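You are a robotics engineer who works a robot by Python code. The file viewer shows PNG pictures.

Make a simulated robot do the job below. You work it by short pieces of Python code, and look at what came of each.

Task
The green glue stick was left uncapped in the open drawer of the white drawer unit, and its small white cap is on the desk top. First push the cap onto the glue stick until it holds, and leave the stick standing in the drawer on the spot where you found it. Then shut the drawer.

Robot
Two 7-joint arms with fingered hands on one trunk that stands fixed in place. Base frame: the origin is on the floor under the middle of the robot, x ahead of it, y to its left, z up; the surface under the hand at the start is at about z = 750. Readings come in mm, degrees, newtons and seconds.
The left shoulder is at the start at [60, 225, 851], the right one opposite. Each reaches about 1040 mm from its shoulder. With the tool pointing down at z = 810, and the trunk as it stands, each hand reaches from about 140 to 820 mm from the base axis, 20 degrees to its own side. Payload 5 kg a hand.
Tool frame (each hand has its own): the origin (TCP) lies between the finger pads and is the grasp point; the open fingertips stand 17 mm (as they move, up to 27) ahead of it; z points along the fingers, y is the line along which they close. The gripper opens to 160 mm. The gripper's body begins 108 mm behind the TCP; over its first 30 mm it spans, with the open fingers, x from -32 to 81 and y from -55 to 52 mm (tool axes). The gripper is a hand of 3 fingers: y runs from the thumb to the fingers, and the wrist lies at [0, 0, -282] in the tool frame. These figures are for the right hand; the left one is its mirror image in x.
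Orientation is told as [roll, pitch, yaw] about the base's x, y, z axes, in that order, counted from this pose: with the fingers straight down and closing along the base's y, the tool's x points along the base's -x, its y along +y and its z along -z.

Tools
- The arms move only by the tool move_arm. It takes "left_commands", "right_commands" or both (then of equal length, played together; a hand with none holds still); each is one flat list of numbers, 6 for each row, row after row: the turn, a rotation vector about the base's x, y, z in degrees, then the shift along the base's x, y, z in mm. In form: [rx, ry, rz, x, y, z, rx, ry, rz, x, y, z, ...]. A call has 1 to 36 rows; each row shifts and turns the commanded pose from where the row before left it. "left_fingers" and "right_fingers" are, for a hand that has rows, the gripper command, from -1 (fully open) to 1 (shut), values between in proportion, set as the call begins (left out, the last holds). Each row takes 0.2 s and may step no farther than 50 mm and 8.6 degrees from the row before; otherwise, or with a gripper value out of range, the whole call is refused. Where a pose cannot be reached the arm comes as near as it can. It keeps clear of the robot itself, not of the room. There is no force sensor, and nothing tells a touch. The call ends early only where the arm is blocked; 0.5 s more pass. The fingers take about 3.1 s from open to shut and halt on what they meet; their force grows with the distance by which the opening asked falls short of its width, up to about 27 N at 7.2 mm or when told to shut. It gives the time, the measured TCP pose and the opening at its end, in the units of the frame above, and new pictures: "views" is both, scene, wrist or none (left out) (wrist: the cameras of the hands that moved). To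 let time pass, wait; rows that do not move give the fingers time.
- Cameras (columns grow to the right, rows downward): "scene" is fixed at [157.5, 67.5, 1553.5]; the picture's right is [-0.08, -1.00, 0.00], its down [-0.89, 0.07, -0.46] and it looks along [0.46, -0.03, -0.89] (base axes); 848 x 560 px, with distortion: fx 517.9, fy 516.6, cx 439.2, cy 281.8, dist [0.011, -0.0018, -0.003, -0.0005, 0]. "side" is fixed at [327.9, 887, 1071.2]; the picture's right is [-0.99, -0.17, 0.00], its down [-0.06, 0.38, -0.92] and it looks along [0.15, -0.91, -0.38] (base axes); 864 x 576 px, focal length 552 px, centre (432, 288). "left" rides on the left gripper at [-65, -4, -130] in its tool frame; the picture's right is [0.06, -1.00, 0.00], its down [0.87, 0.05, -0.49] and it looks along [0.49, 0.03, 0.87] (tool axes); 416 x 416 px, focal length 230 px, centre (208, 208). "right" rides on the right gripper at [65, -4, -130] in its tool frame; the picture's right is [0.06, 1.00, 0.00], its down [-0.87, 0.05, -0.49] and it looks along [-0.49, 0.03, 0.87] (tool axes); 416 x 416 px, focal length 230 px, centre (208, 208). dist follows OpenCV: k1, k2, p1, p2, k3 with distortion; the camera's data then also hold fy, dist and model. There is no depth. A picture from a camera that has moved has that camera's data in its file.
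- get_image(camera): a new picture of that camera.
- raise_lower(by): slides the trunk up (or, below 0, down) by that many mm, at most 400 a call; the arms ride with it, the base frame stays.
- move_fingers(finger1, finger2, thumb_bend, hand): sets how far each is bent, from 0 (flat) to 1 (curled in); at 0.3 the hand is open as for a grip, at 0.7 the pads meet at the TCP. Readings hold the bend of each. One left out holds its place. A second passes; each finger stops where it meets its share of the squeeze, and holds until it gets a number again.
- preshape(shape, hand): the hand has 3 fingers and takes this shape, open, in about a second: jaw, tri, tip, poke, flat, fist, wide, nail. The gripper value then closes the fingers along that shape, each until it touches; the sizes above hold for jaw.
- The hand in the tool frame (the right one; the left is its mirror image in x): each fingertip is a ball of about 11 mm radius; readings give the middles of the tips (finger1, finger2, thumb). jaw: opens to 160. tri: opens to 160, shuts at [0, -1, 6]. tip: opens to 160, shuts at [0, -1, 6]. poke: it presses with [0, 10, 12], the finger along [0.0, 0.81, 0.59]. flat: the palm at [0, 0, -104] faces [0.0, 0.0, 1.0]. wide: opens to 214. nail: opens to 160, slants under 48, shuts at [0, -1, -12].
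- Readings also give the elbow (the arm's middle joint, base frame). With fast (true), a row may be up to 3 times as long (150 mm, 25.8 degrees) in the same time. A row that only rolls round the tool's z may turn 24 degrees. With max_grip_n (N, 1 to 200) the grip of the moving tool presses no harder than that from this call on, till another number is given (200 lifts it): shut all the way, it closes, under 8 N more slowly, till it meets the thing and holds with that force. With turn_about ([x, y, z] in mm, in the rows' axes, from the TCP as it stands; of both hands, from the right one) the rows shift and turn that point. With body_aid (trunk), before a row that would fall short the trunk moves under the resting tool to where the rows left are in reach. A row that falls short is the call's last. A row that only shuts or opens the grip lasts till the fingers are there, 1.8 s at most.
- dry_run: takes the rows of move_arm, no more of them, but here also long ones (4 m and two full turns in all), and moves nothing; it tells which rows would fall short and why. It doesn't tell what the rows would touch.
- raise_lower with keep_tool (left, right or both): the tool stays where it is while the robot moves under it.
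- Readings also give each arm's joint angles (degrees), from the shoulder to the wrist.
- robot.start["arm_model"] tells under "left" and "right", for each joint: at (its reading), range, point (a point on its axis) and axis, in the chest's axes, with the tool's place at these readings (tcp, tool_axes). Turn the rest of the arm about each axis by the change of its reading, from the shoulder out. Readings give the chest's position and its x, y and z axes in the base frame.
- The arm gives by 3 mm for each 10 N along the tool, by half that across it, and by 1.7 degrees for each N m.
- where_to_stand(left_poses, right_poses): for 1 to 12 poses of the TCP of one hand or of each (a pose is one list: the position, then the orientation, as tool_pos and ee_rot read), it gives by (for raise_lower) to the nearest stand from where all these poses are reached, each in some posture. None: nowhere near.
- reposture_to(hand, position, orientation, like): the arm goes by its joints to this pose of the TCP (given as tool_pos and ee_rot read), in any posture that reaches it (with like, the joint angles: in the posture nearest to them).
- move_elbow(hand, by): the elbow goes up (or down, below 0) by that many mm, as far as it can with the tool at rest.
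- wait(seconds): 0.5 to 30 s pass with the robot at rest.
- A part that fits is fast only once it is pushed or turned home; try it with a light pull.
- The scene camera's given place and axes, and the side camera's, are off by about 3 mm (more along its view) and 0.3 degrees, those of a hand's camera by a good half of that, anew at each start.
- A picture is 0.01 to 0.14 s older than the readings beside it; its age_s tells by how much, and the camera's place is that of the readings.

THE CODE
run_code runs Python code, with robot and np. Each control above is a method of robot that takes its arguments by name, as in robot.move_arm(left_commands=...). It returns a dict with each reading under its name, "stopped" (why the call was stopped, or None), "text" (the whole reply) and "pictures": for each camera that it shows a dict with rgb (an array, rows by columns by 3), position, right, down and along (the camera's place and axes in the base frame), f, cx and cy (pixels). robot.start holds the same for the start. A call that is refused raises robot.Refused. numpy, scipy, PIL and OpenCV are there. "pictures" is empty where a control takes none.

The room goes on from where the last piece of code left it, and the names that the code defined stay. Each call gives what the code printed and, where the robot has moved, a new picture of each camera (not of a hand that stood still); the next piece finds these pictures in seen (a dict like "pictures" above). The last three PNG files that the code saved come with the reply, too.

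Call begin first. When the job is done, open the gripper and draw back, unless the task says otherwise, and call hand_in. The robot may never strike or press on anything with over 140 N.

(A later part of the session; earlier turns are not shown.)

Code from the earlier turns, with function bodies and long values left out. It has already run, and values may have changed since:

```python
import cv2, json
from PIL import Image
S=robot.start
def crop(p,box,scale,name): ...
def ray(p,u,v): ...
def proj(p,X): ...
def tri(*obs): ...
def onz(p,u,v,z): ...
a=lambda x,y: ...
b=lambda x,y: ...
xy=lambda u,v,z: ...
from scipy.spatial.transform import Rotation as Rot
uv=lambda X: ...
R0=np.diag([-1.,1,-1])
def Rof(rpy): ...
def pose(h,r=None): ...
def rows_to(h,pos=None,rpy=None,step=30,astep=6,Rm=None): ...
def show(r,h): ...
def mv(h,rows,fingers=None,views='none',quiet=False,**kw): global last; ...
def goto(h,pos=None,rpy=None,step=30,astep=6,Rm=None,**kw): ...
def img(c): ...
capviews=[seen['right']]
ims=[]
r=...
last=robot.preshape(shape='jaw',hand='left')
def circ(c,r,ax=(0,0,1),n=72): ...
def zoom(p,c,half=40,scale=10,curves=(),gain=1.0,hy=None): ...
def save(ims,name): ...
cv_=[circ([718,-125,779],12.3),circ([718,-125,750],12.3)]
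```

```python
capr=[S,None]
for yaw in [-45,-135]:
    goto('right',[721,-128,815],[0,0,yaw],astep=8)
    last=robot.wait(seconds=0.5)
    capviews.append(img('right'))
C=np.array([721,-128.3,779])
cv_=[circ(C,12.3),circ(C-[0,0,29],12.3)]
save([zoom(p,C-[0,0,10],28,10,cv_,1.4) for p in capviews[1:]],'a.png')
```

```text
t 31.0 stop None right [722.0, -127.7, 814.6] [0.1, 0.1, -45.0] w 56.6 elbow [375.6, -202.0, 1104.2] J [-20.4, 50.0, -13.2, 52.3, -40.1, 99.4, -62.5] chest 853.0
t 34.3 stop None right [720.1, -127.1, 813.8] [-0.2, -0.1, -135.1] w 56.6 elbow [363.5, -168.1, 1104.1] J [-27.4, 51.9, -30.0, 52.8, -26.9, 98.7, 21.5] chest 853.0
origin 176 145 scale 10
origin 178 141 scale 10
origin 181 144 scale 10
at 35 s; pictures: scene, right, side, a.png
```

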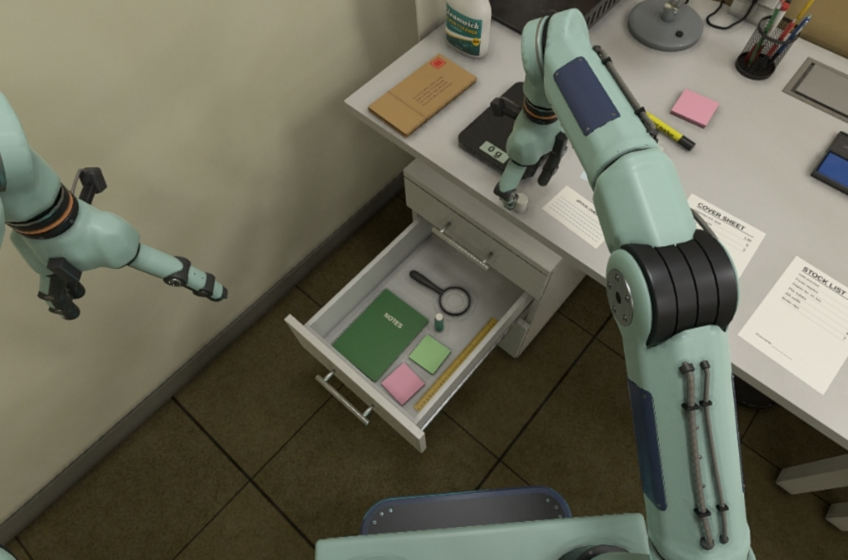

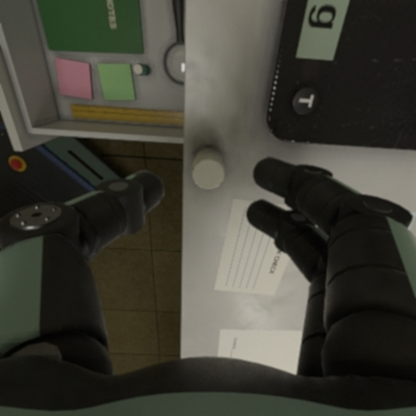

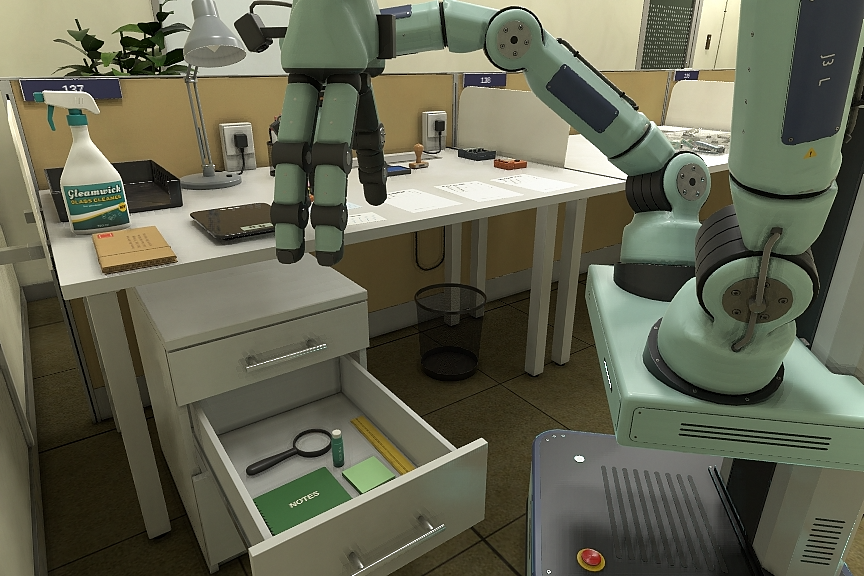

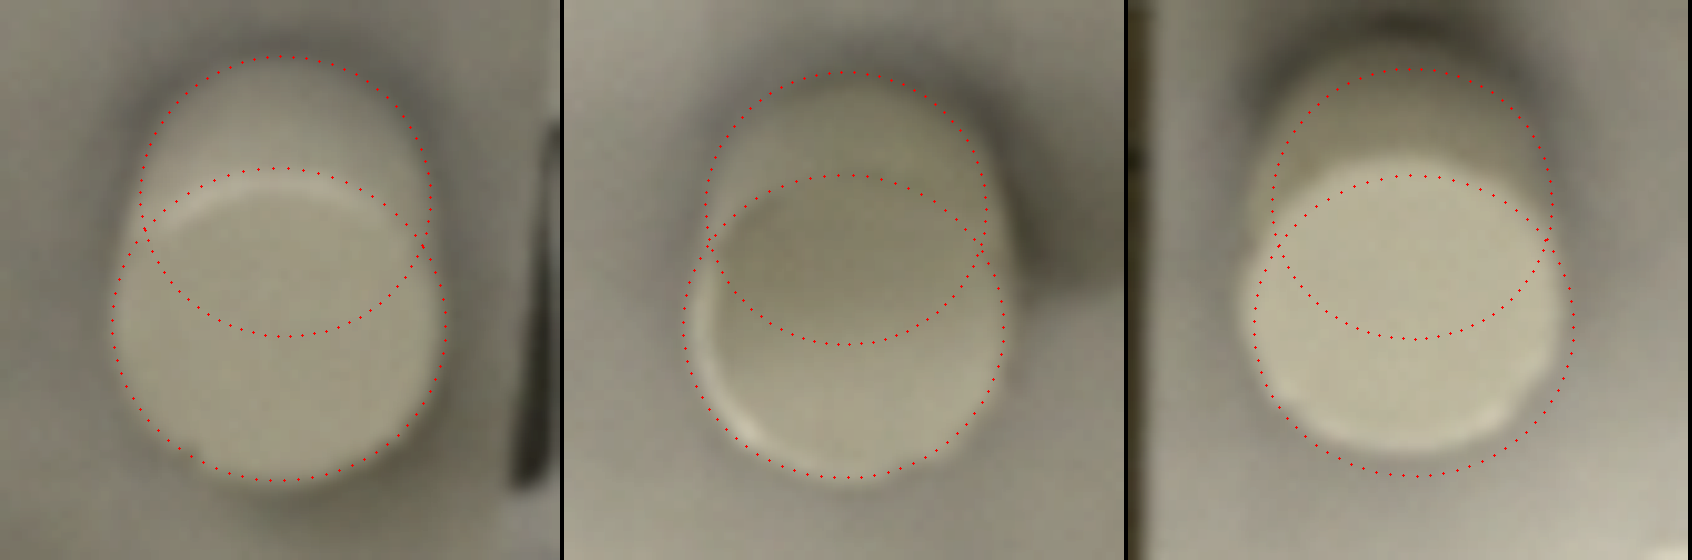

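```python
goto('right',[722,-129.2,815],[0,0,45],astep=8,fingers=0.5)
goto('right',[722,-129.2,790],[0,0,45],step=8)
goto('right',[722,-129.2,774],[0,0,45],step=5)
last=robot.wait(seconds=0.5);show(last,'right');print(last['right_fingertips'])
p=img('right');q=img('scene')
save([zoom(p,C-[0,0,10],80,5,cv_,1.4)],'a.png')
```

```text
t 39.8 stop None right [723.0, -130.6, 814.9] [0.3, -0.1, 45.1] w 39.9 elbow [382.0, -230.0, 1097.5] J [-13.8, 49.5, 1.7, 52.1, -52.0, 101.4, -148.4] chest 853.0
t 41.0 stop None right [722.1, -127.9, 788.9] [0.2, -0.1, 45.1] w 39.9 elbow [381.7, -232.6, 1092.9] J [-12.9, 49.7, 2.3, 55.6, -50.7, 96.7, -145.3] chest 853.0
t 41.9 stop None right [723.2, -129.1, 774.2] [-0.6, 0.0, 44.9] w 39.9 elbow [384.2, -235.3, 1090.4] J [-12.5, 49.7, 2.5, 58.1, -50.2, 93.3, -143.1] chest 853.0
t 42.4 stop None right [723.1, -129.0, 774.6] [-0.6, 0.0, 44.9] w 39.9 elbow [384.2, -235.3, 1090.4] J [-12.6, 49.6, 2.5, 58.1, -50.2, 93.3, -143.0] chest 853.0
[[14.8, 30.9, 5.5], [-15.1, 30.7, 5.7], [0.4, -31.8, 4.2]]
origin 132 114 scale 5
at 42 s; pictures: scene, right, side, a.png
```

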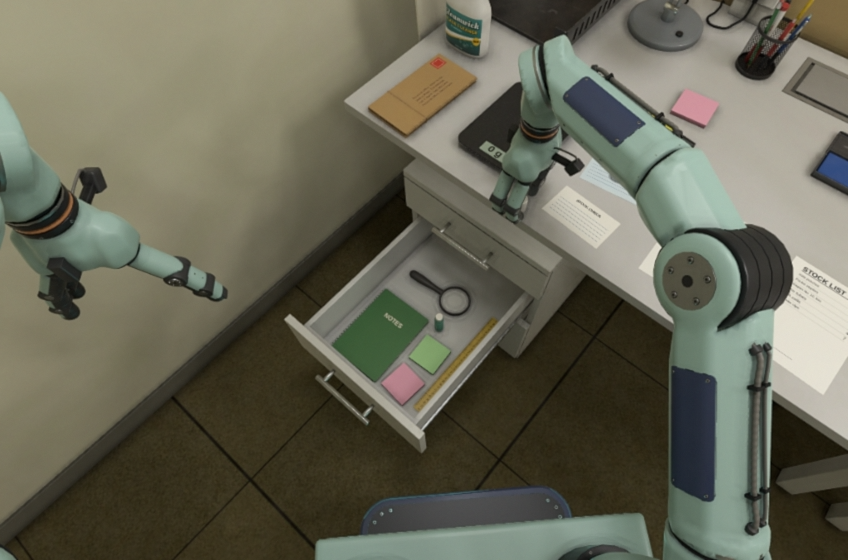

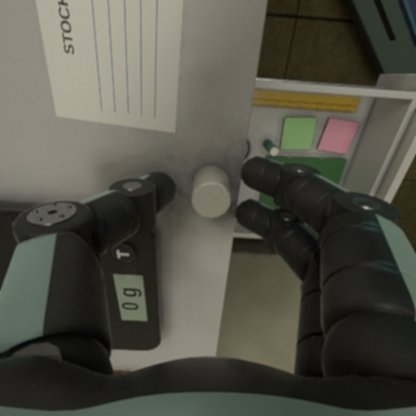

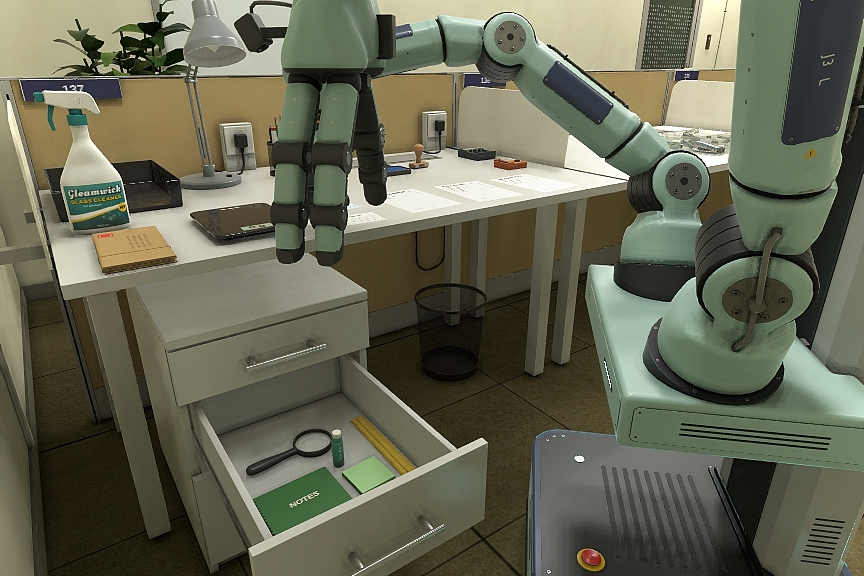

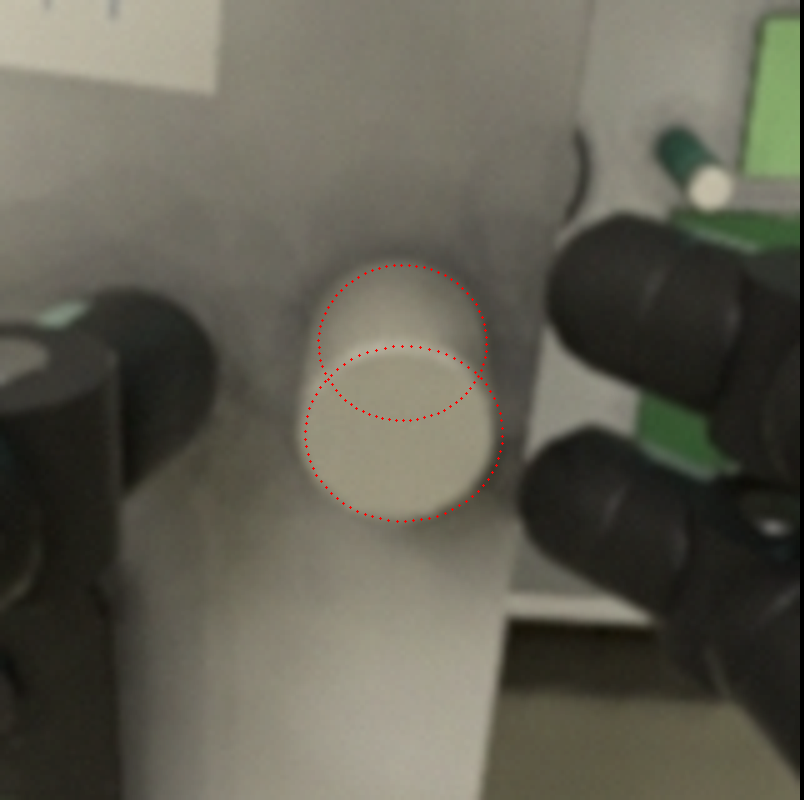

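```python
mv('right',[[0.3,0,0,-0.8,0.1,0],[0]*6])
mv('right',[[0]*6]*10,fingers=1,max_grip_n=6)
print(last['right_fingertips'],last['right_bend'])
p1=img('right')
mv('right',[[0]*6]*6,fingers=1,max_grip_n=16)
print(last['right_fingertips'],last['right_bend'])
p2=img('right')
save([zoom(p,C-[0,0,10],50,8,cv_,1.4) for p in (p1,p2)],'a.png')
```

```text
t 42.8 stop None right [721.0, -128.9, 775.3] [-0.6, 0.0, 44.9] w 39.9 elbow [383.6, -234.2, 1094.0] J [-12.6, 49.5, 2.5, 58.5, -50.2, 93.1, -142.8] chest 853.0
t 46.0 stop None right [721.1, -128.9, 775.5] [-0.6, 0.0, 44.9] w 17.0 elbow [383.6, -234.2, 1094.0] J [-12.6, 49.5, 2.5, 58.4, -50.2, 93.1, -142.9] chest 853.0
[[13.9, 16.5, 5.0], [-15.3, 21.1, 5.9], [-0.1, -19.4, 4.5]] [0.67, 0.64, 0.66]
t 47.3 stop None right [721.1, -128.9, 775.3] [-0.6, 0.0, 44.9] w 15.8 elbow [383.6, -234.2, 1094.0] J [-12.6, 49.5, 2.5, 58.4, -50.2, 93.1, -142.9] chest 853.0
[[14.9, 13.7, 4.2], [-15.3, 21.1, 5.9], [0.8, -17.9, 3.4]] [0.69, 0.65, 0.66]
origin 161 145 scale 8
origin 161 145 scale 8
at 47 s; pictures: scene, right, side, a.png
```

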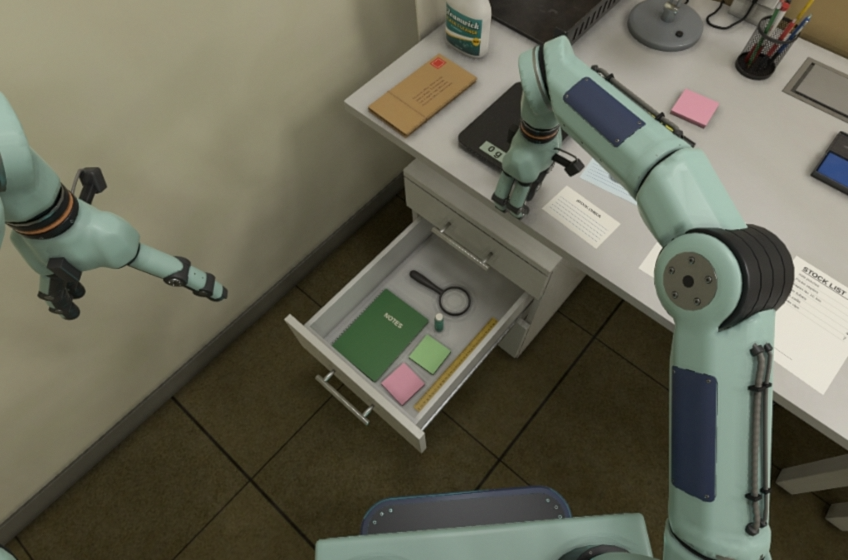

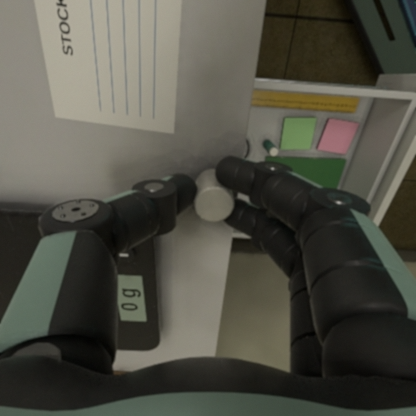

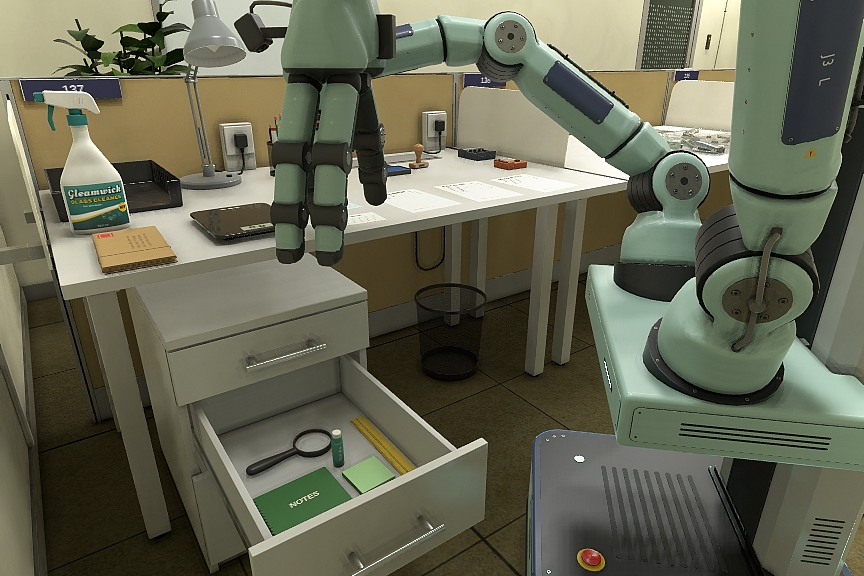

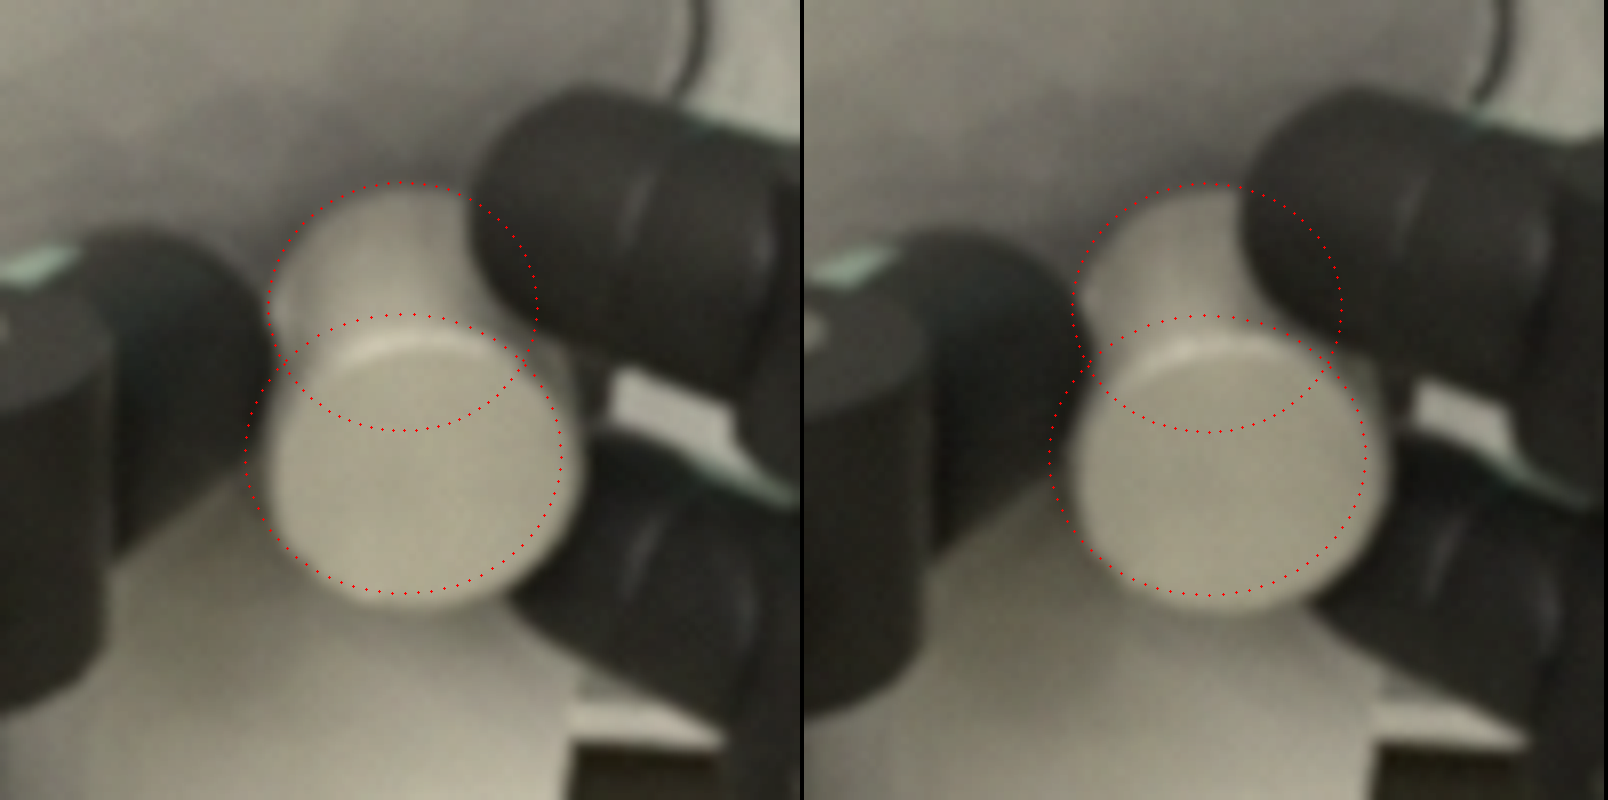

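```python
mv('right',[[0]*6]*5,fingers=0.6)
p0=img('right')
d=xy(-0.8,2.7,0)
mv('right',[[0,0,0,*(d/2)]]*2+[[0]*6]*2)
p1=img('right')
mv('right',[[0]*6]*10,fingers=1,max_grip_n=6)
print(last['right_fingertips'],last['right_bend'])
p2=img('right')
save([zoom(p,C-[0,0,10],40,7,cv_,1.4) for p in (p0,p1,p2)],'a.png')
```

```text
t 49.3 stop None right [721.1, -128.9, 775.4] [-0.6, 0.0, 44.9] w 33.3 elbow [383.6, -234.2, 1094.0] J [-12.6, 49.5, 2.5, 58.4, -50.2, 93.1, -142.9] chest 853.0
t 50.2 stop None right [723.6, -127.4, 775.4] [-0.6, 0.0, 44.9] w 33.3 elbow [382.6, -233.7, 1091.0] J [-12.7, 49.9, 2.5, 57.9, -50.3, 93.4, -142.9] chest 853.0
t 53.2 stop None right [723.6, -127.5, 775.5] [-0.6, 0.0, 44.9] w 15.2 elbow [382.6, -233.7, 1091.0] J [-12.7, 49.9, 2.5, 57.9, -50.2, 93.4, -142.9] chest 853.0
[[15.0, 16.9, 5.3], [-15.7, 17.7, 5.3], [-0.5, -18.4, 5.1]] [0.67, 0.66, 0.66]
origin 171 155 scale 7
origin 170 151 scale 7
origin 170 151 scale 7
at 53 s; pictures: scene, side, a.png
```

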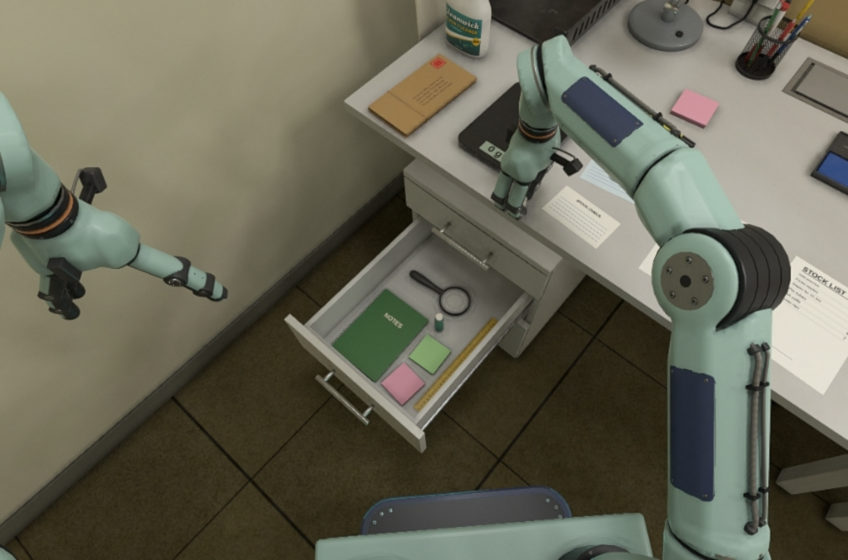

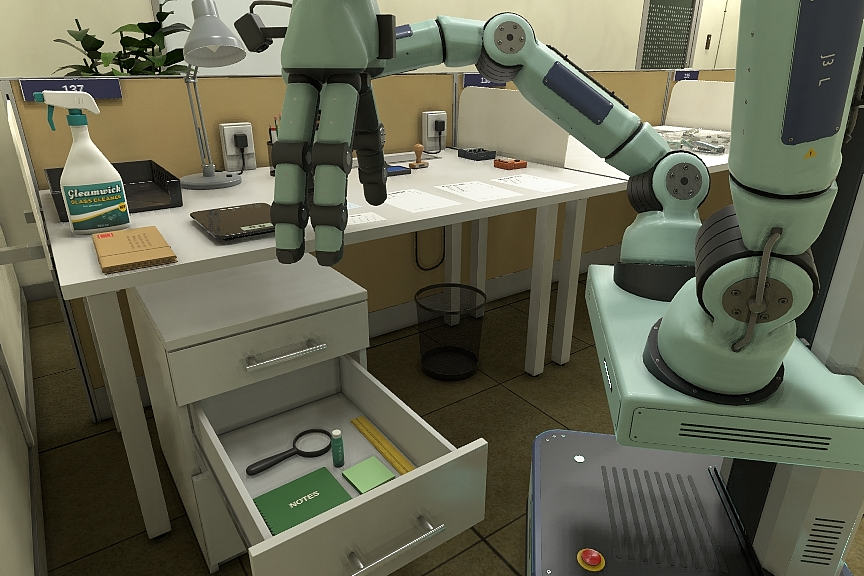

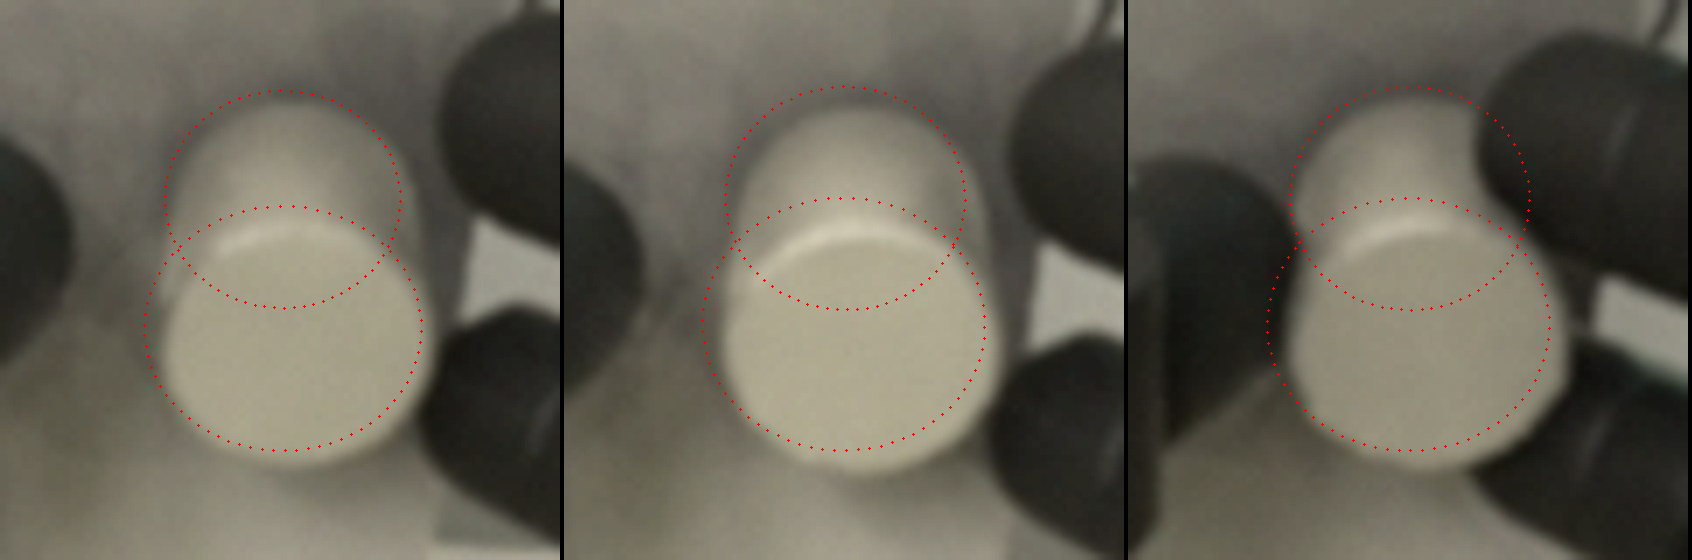

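```python
mv('right',[[0]*6]*6,fingers=1,max_grip_n=18)
print(last['right_fingertips'],last['right_bend'])
pg=img('right'); rg=last
mv('right',[[0,0,0,0,0,5]]*4+[[0,0,0,0,0,15]]*3)
p1=img('right')
print(last['right_fingertips'])
goto('right',[590,10,840],[0,0,0],step=20)
p2=img('right')
print(last['right_fingertips'])
save([zoom(p,[211,193],40,7,(),1.4) for p in (pg,p1,p2)],'a.png')
```

```text
t 54.6 stop None right [723.6, -127.5, 775.5] [-0.6, 0.0, 44.9] w 13.8 elbow [382.6, -233.7, 1091.0] J [-12.7, 49.9, 2.5, 57.9, -50.2, 93.4, -142.9] chest 853.0
[[15.5, 14.3, 5.2], [-15.7, 17.7, 5.3], [0.0, -17.3, 4.1]] [0.68, 0.66, 0.67]
t 56.5 stop None right [722.9, -125.9, 839.4] [-0.2, 0.2, 45.1] w 12.7 elbow [380.4, -219.8, 1096.4] J [-15.4, 49.9, 0.5, 47.9, -53.9, 106.8, -151.6] chest 853.0
[[14.5, 13.4, 6.0], [-15.7, 17.7, 5.3], [0.0, -17.3, 4.1]]
t 58.9 stop None right [589.8, 9.5, 842.4] [0.2, -0.4, -0.1] w 12.9 elbow [296.7, -188.9, 1174.7] J [-31.7, 37.9, -1.7, 77.7, -43.2, 89.3, -80.0] chest 853.0
[[14.5, 13.4, 6.0], [-15.7, 17.7, 5.3], [0.0, -17.3, 4.1]]
origin 171 153 scale 7
origin 171 153 scale 7
origin 171 153 scale 7
at 59 s; pictures: scene, right, side, a.png
```

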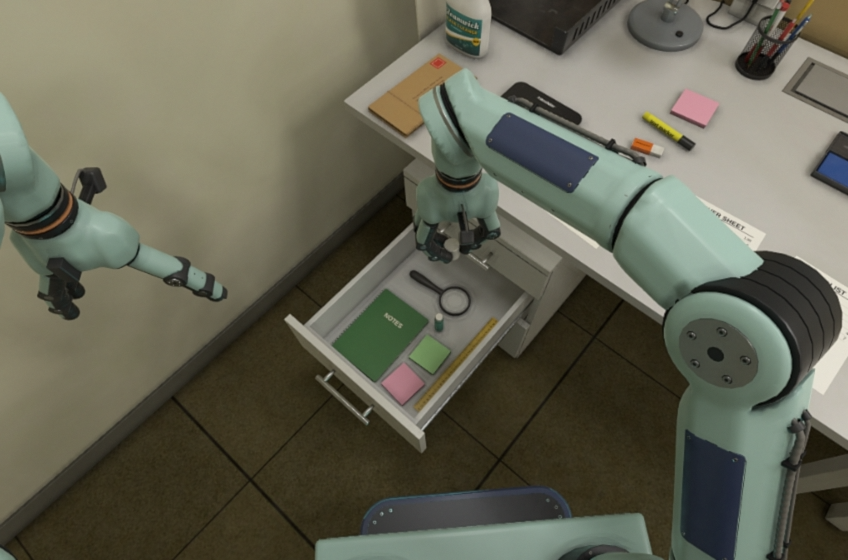

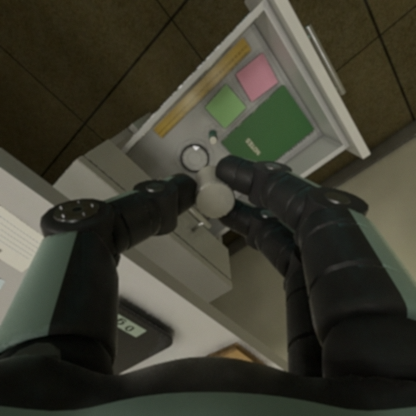

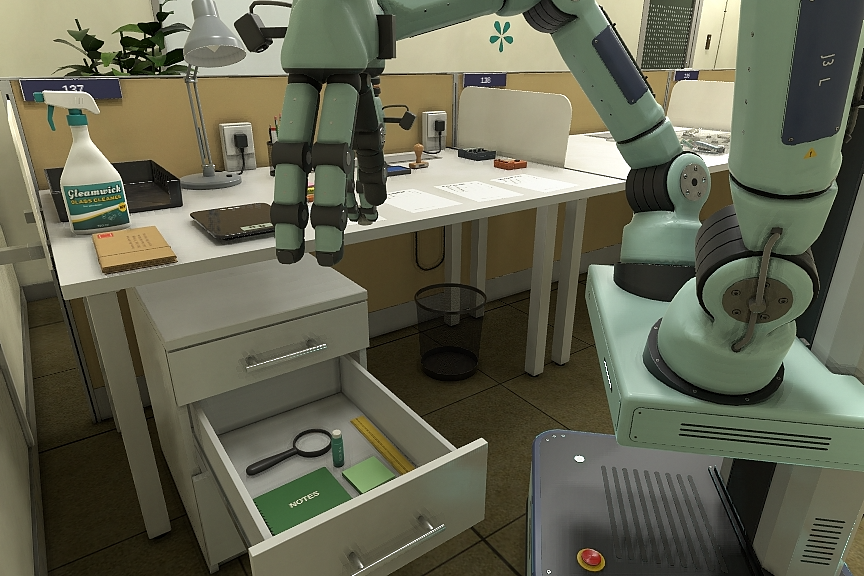

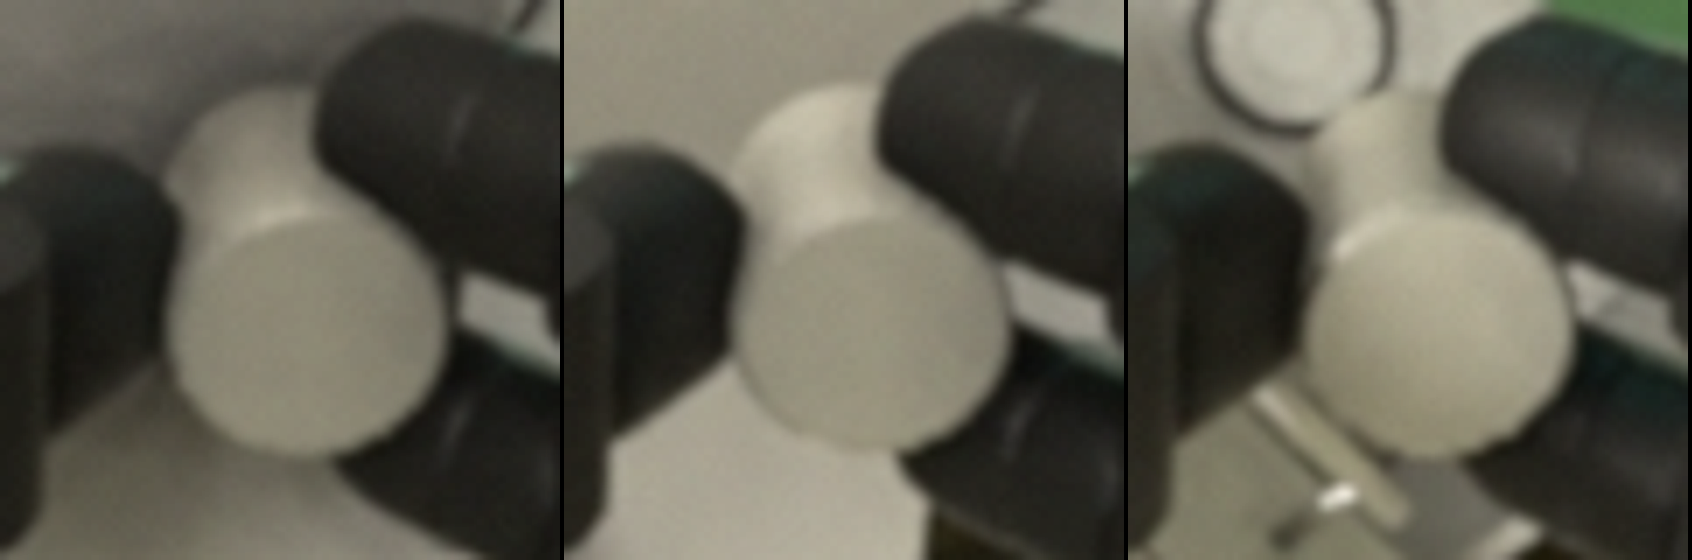

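```python
def obs_pose(target,az,pitch,dist,dz):
    a_=np.radians(az);p_=np.radians(pitch)
    h=np.array([np.cos(a_),np.sin(a_),0]);up=np.array([0,0,1.])
    z=-h*np.cos(p_)-up*np.sin(p_); x=-h*np.sin(p_)+up*np.cos(p_); y=np.cross(z,x)
    R=np.c_[x,y,z]; cam=np.array(target,float)+h*dist+up*dz
    return cam-R@np.array([-65,-4,-130.]),R
def rpy_of(R): return Rot.from_matrix(R@R0.T).as_euler('xyz',degrees=True)
def dry(h,targets):
    p,R=pose(h);rows=[]
    for q,Q in targets:
        rows+=list(Rot.from_matrix(Q@R.T).as_rotvec(degrees=True))+list(np.array(q)-p);p,R=np.array(q,float),Q
    return robot.dry_run(**{h+'_commands':[float(x) for x in rows]})['text']
for az in [90,110,125]:
    A=obs_pose([590,10,830],az,40,230,0);B=obs_pose([662,31,390],az,60,230,85)
    print(az,A[0],rpy_of(A[1]),B[0],rpy_of(B[1]))
    print(dry('left',[(A[0]+[0,150,0],A[1]),A]))
    print(dry('left',[(B[0]+[0,50,300],B[1]),B]))
```

```text
90 [586.    98.63 796.23] [ 0. 50. 90.] [658.   139.71 394.92] [-0. 30. 90.]
every row is in reach
left fingertips at the last pose, as now bent (base frame): [[496.0, 104.0, 780.0], [496.0, 84.0, 803.0], [678.0, 95.0, 792.0]]
every row is in reach
left fingertips at the last pose, as now bent (base frame): [[568.0, 150.0, 381.0], [568.0, 124.0, 396.0], [750.0, 138.0, 389.0]]
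110 [555.93  91.92 796.23] [  0.  50. 110.] [621.06 131.78 394.92] [  0.  30. 110.]
every row is in reach
left fingertips at the last pose, as now bent (base frame): [[470.0, 66.0, 780.0], [477.0, 48.0, 803.0], [644.0, 120.0, 792.0]]
every row is in reach
left fingertips at the last pose, as now bent (base frame): [[533.0, 110.0, 381.0], [542.0, 86.0, 396.0], [708.0, 162.0, 389.0]]
125 [535.89  80.31 796.23] [  0.  50. 125.] [596.37 117.75 394.92] [  0.  30. 125.]
every row is in reach
left fingertips at the last pose, as now bent (base frame): [[460.0, 33.0, 780.0], [471.0, 17.0, 803.0], [613.0, 131.0, 792.0]]
every row is in reach
left fingertips at the last pose, as now bent (base frame): [[517.0, 74.0, 381.0], [532.0, 53.0, 396.0], [673.0, 169.0, 389.0]]
at 59 s; pictures: scene, side
```

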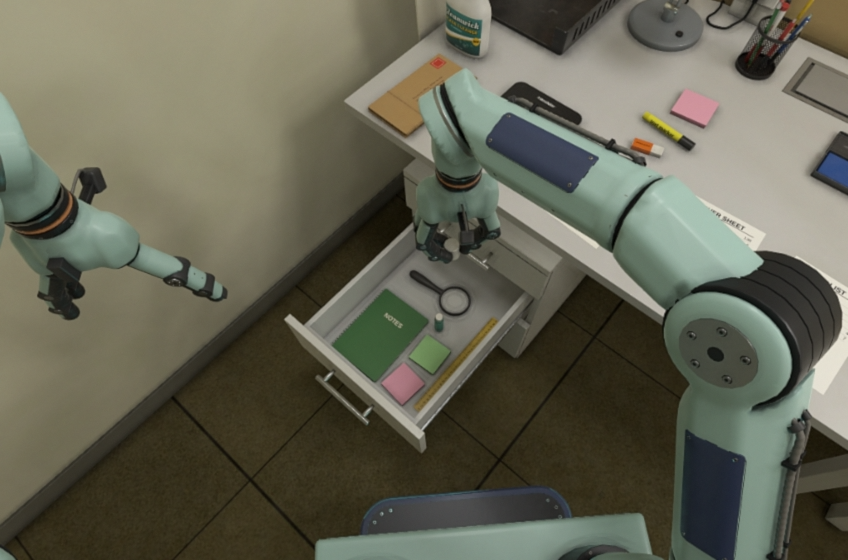

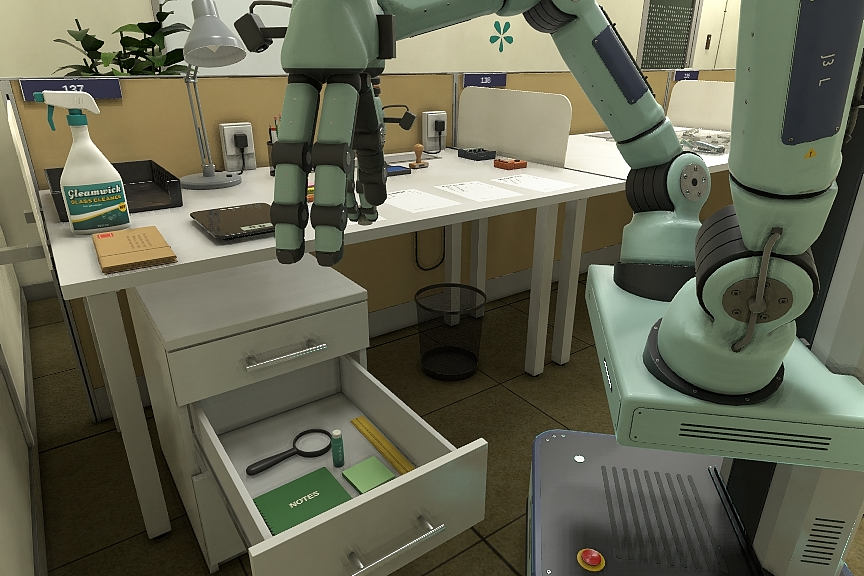

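```python
A=obs_pose([590,10,830],100,40,200,-10)
goto('left',A[0]+[-30,150,20],Rm=A[1],step=25,astep=6)
goto('left',A[0],Rm=A[1],step=20)
last=robot.wait(seconds=0.5)
p=img('left')
save([zoom(p,pose('right')[0]-[0,0,10],50,8,(),1.0)[::-1,::-1]],'a.png')
```

```text
t 63.1 stop None left [544.4, 218.0, 804.2] [0.3, 50.2, 100.3] w 159.7 elbow [230.8, 350.5, 1193.8] J [-5.8, 20.1, -29.7, 107.6, 21.9, 79.3, 121.0] chest 853.0
t 65.2 stop None left [576.1, 65.0, 788.3] [0.2, 50.1, 100.6] w 159.7 elbow [262.2, 295.3, 1193.7] J [-18.5, 26.3, -25.0, 110.5, 37.5, 62.3, 131.3] chest 853.0
origin 167 215 scale 8
at 66 s; pictures: scene, left, side, a.png
```

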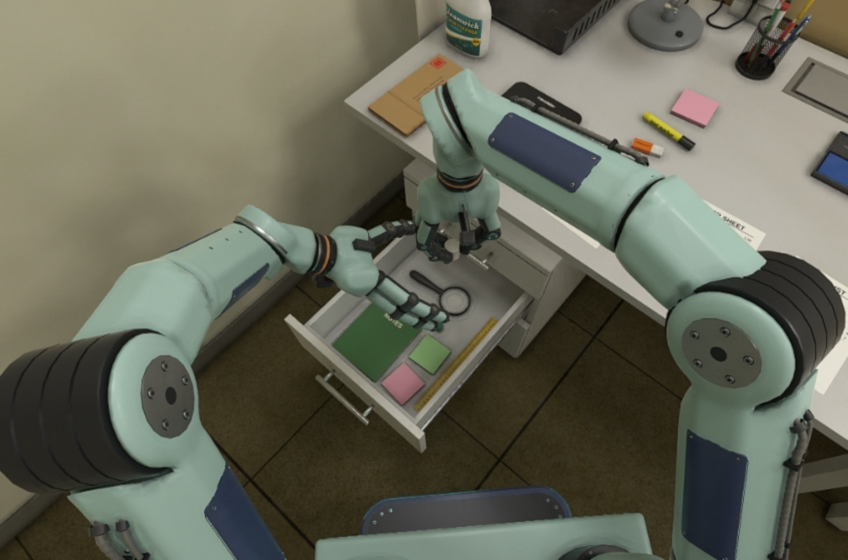

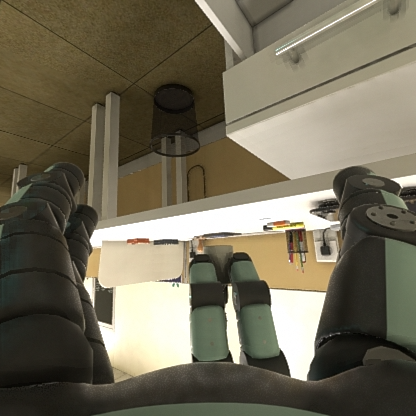

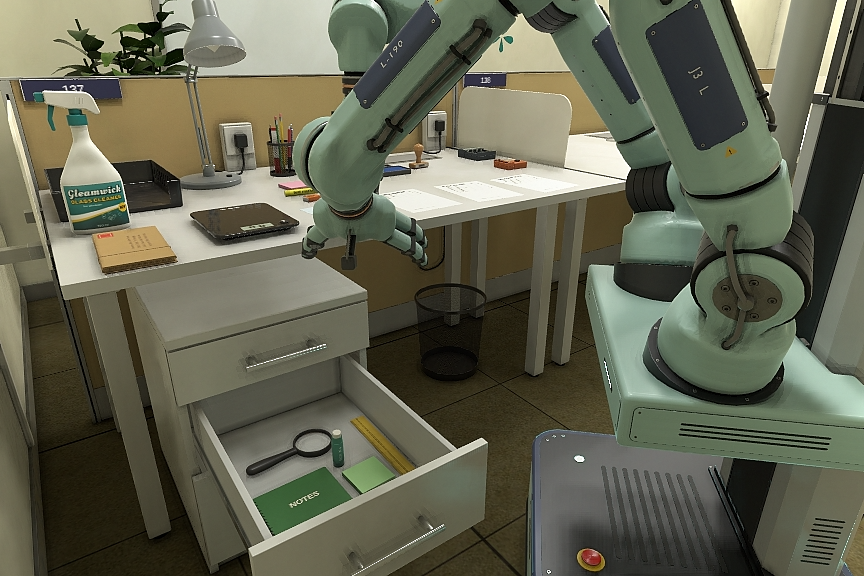

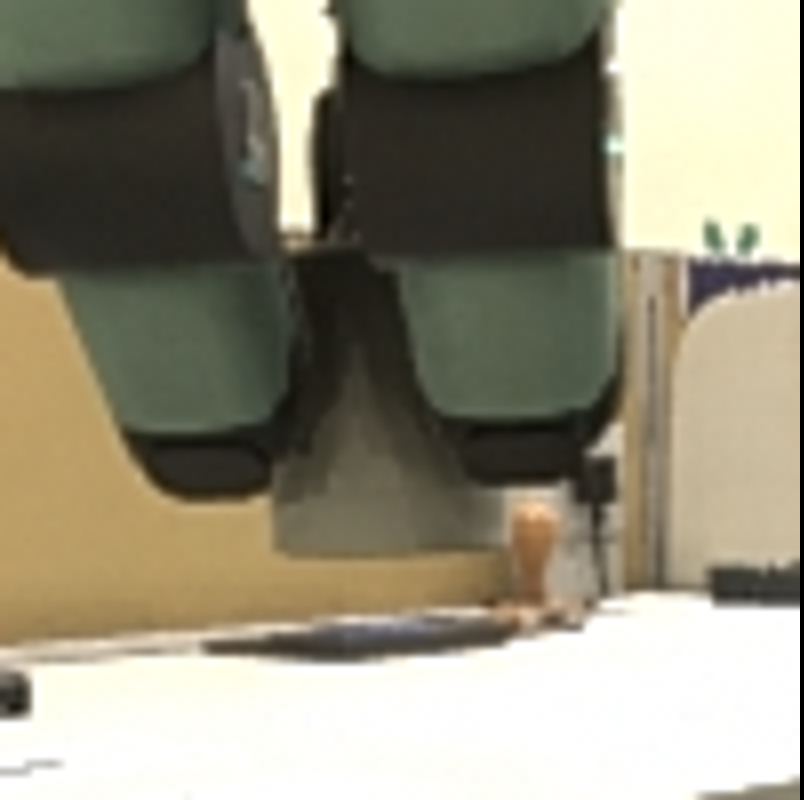

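```python
insp=[(p,pose('right'))]
for yaw,z in [(-80,842),(-170,842),(-170,900),(-80,900)]:
    goto('right',[590,10,z],[0,0,yaw],astep=8,step=15)
    last=robot.wait(seconds=0.5)
    insp.append((img('left'),pose('right')))
def capc(PR,c=(0,2,24.5),ax=(0,0,1),L=29,r=12.3):
    P,R=PR; ax=np.array(ax,float);ax/=np.linalg.norm(ax)
    return [circ(P+R@np.array(c),r,R@ax),circ(P+R@(np.array(c)-L*ax),r,R@ax)]
ims=[zoom(p,PR[0]-[0,0,10],30,9,(),1.2)[::-1,::-1] for p,PR in insp]
save(ims[:3],'a.png');save(ims[3:],'b.png')
```

```text
t 68.2 stop None right [590.1, 9.8, 841.3] [-0.1, 0.0, -80.0] w 12.5 elbow [283.0, -157.7, 1180.3] J [-40.7, 39.3, -16.9, 77.0, -33.4, 88.4, -6.6] chest 853.0
t 71.6 stop None right [590.3, 9.4, 842.2] [0.0, -0.3, -170.4] w 13.1 elbow [260.2, -105.4, 1178.9] J [-53.3, 43.8, -39.5, 76.6, -18.6, 89.3, 72.4] chest 850.0
t 73.3 stop None right [589.3, 9.3, 900.8] [-0.5, 0.1, -170.1] w 13.1 elbow [255.3, -111.9, 1185.3] J [-53.4, 42.5, -39.7, 68.8, -23.6, 100.3, 68.2] chest 850.0
t 76.6 stop None right [589.4, 10.3, 900.3] [0.2, 0.2, -79.6] w 13.1 elbow [276.5, -155.7, 1185.5] J [-42.4, 38.6, -18.1, 69.0, -37.2, 99.7, -12.5] chest 850.0
origin 187 235 scale 9
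origin 188 234 scale 9
origin 188 234 scale 9
origin 191 311 scale 9
origin 192 311 scale 9
at 77 s; pictures: scene, right, side, a.png, b.png
```

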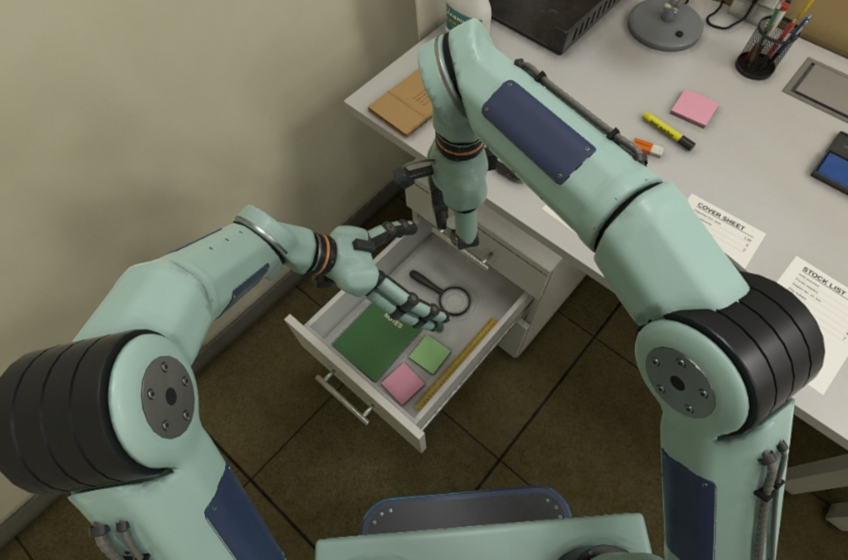

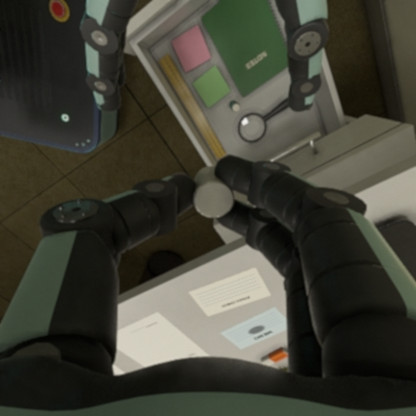

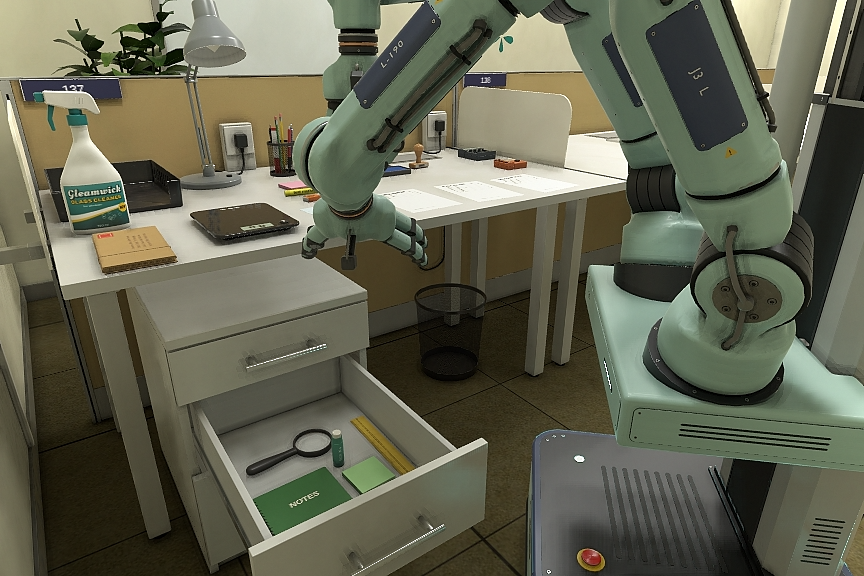

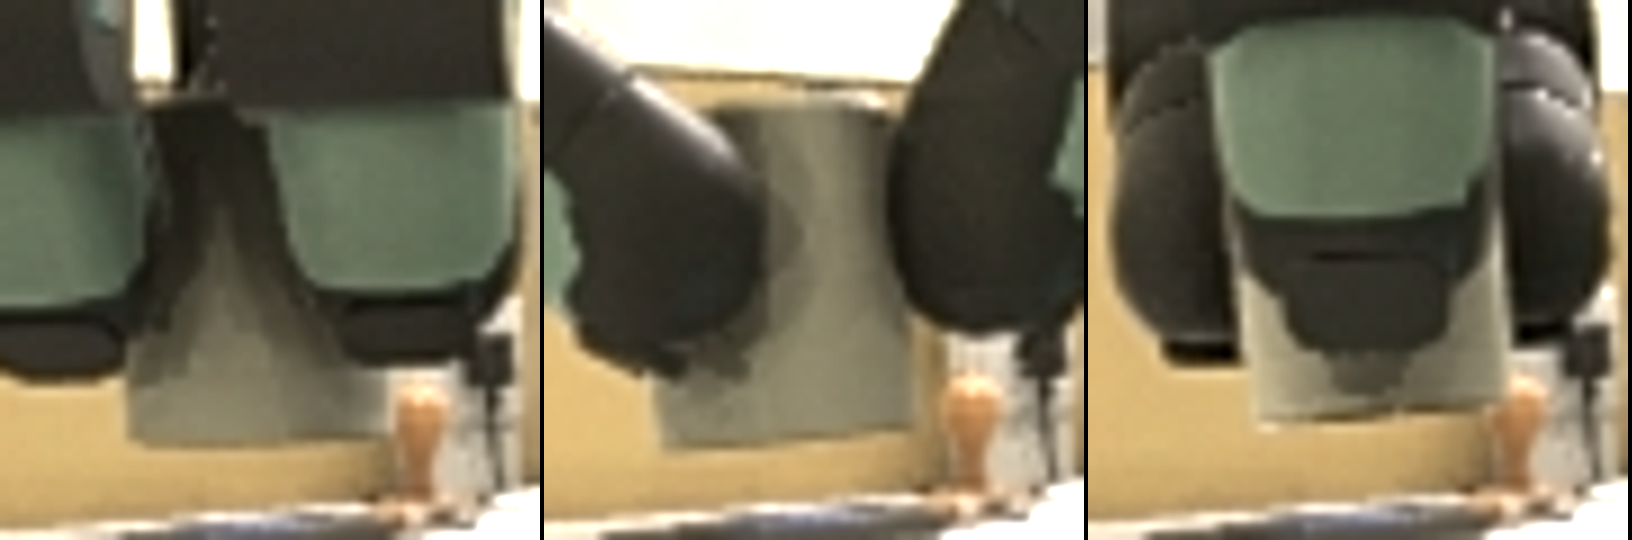

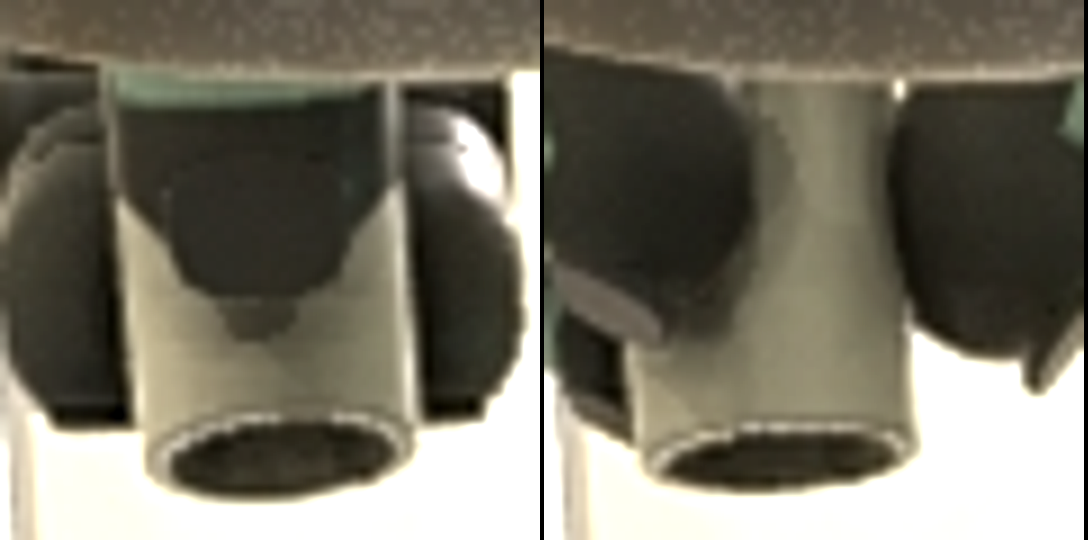

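```python
def projN(p,X):
    d=X-p['position'];x=d@p['right'];y=d@p['down'];z=d@p['along'];x=x/z;y=y/z
    if 'dist' in p:
        k1,k2,p1,p2,k3=p['dist']; r2=x*x+y*y; s=1+k1*r2+k2*r2*r2+k3*r2**3
        x,y=x*s+2*p1*x*y+p2*(r2+2*x*x),y*s+p1*(r2+2*y*y)+2*p2*x*y
    return np.stack([p['cx']+p['f']*x,p['cy']+p.get('fy',p['f'])*y],-1)
def rect(p,c,hw=22,zt=25,zb=-25,s=12,gain=1.0,curves=(),grid=True,up=(0,0,1)):
    c=np.array(c,float);up=np.array(up,float);v=c-p['position'];v-=up*(v@up);v/=np.linalg.norm(v);e=np.cross(v,up)
    xs=np.arange(-hw*s,hw*s)/s;zs=zt-np.arange(0,(zt-zb)*s)/s
    X=c+xs[None,:,None]*e+zs[:,None,None]*up
    q=projN(p,X).astype(np.float32)
    raw=cv2.remap(np.asarray(p['rgb']).astype(np.uint8),q[...,0],q[...,1],cv2.INTER_CUBIC)
    im=np.clip(raw.astype(float)*gain,0,255).astype(np.uint8)
    if grid:
        for gx in range(-(hw//5)*5,hw,5):
            for gz in range(int(np.ceil(zb/5))*5,zt+1,5):
                cv2.circle(im,(int((gx+hw)*s),int((zt-gz)*s)),2 if gx==0 or gz==0 else 1,(0,90,255),-1)
    for cv in curves:
        for Y in cv:
            d=Y-p['position'];t=((c-p['position'])@v)/(d@v);W=p['position']+t*d-c
            cv2.circle(im,(int(round((W@e+hw)*s)),int(round((zt-W@up)*s))),1,(255,0,0),-1)
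    return im,raw,xs,zs,e
ims=[rect(p,PR[0],22,12,-35,12,1.2,up=-PR[1][:,2])[0] for p,PR in insp]
save(ims[:3],'a.png');save(ims[3:],'b.png')
```

```text
at 77 s; pictures: a.png, b.png
```

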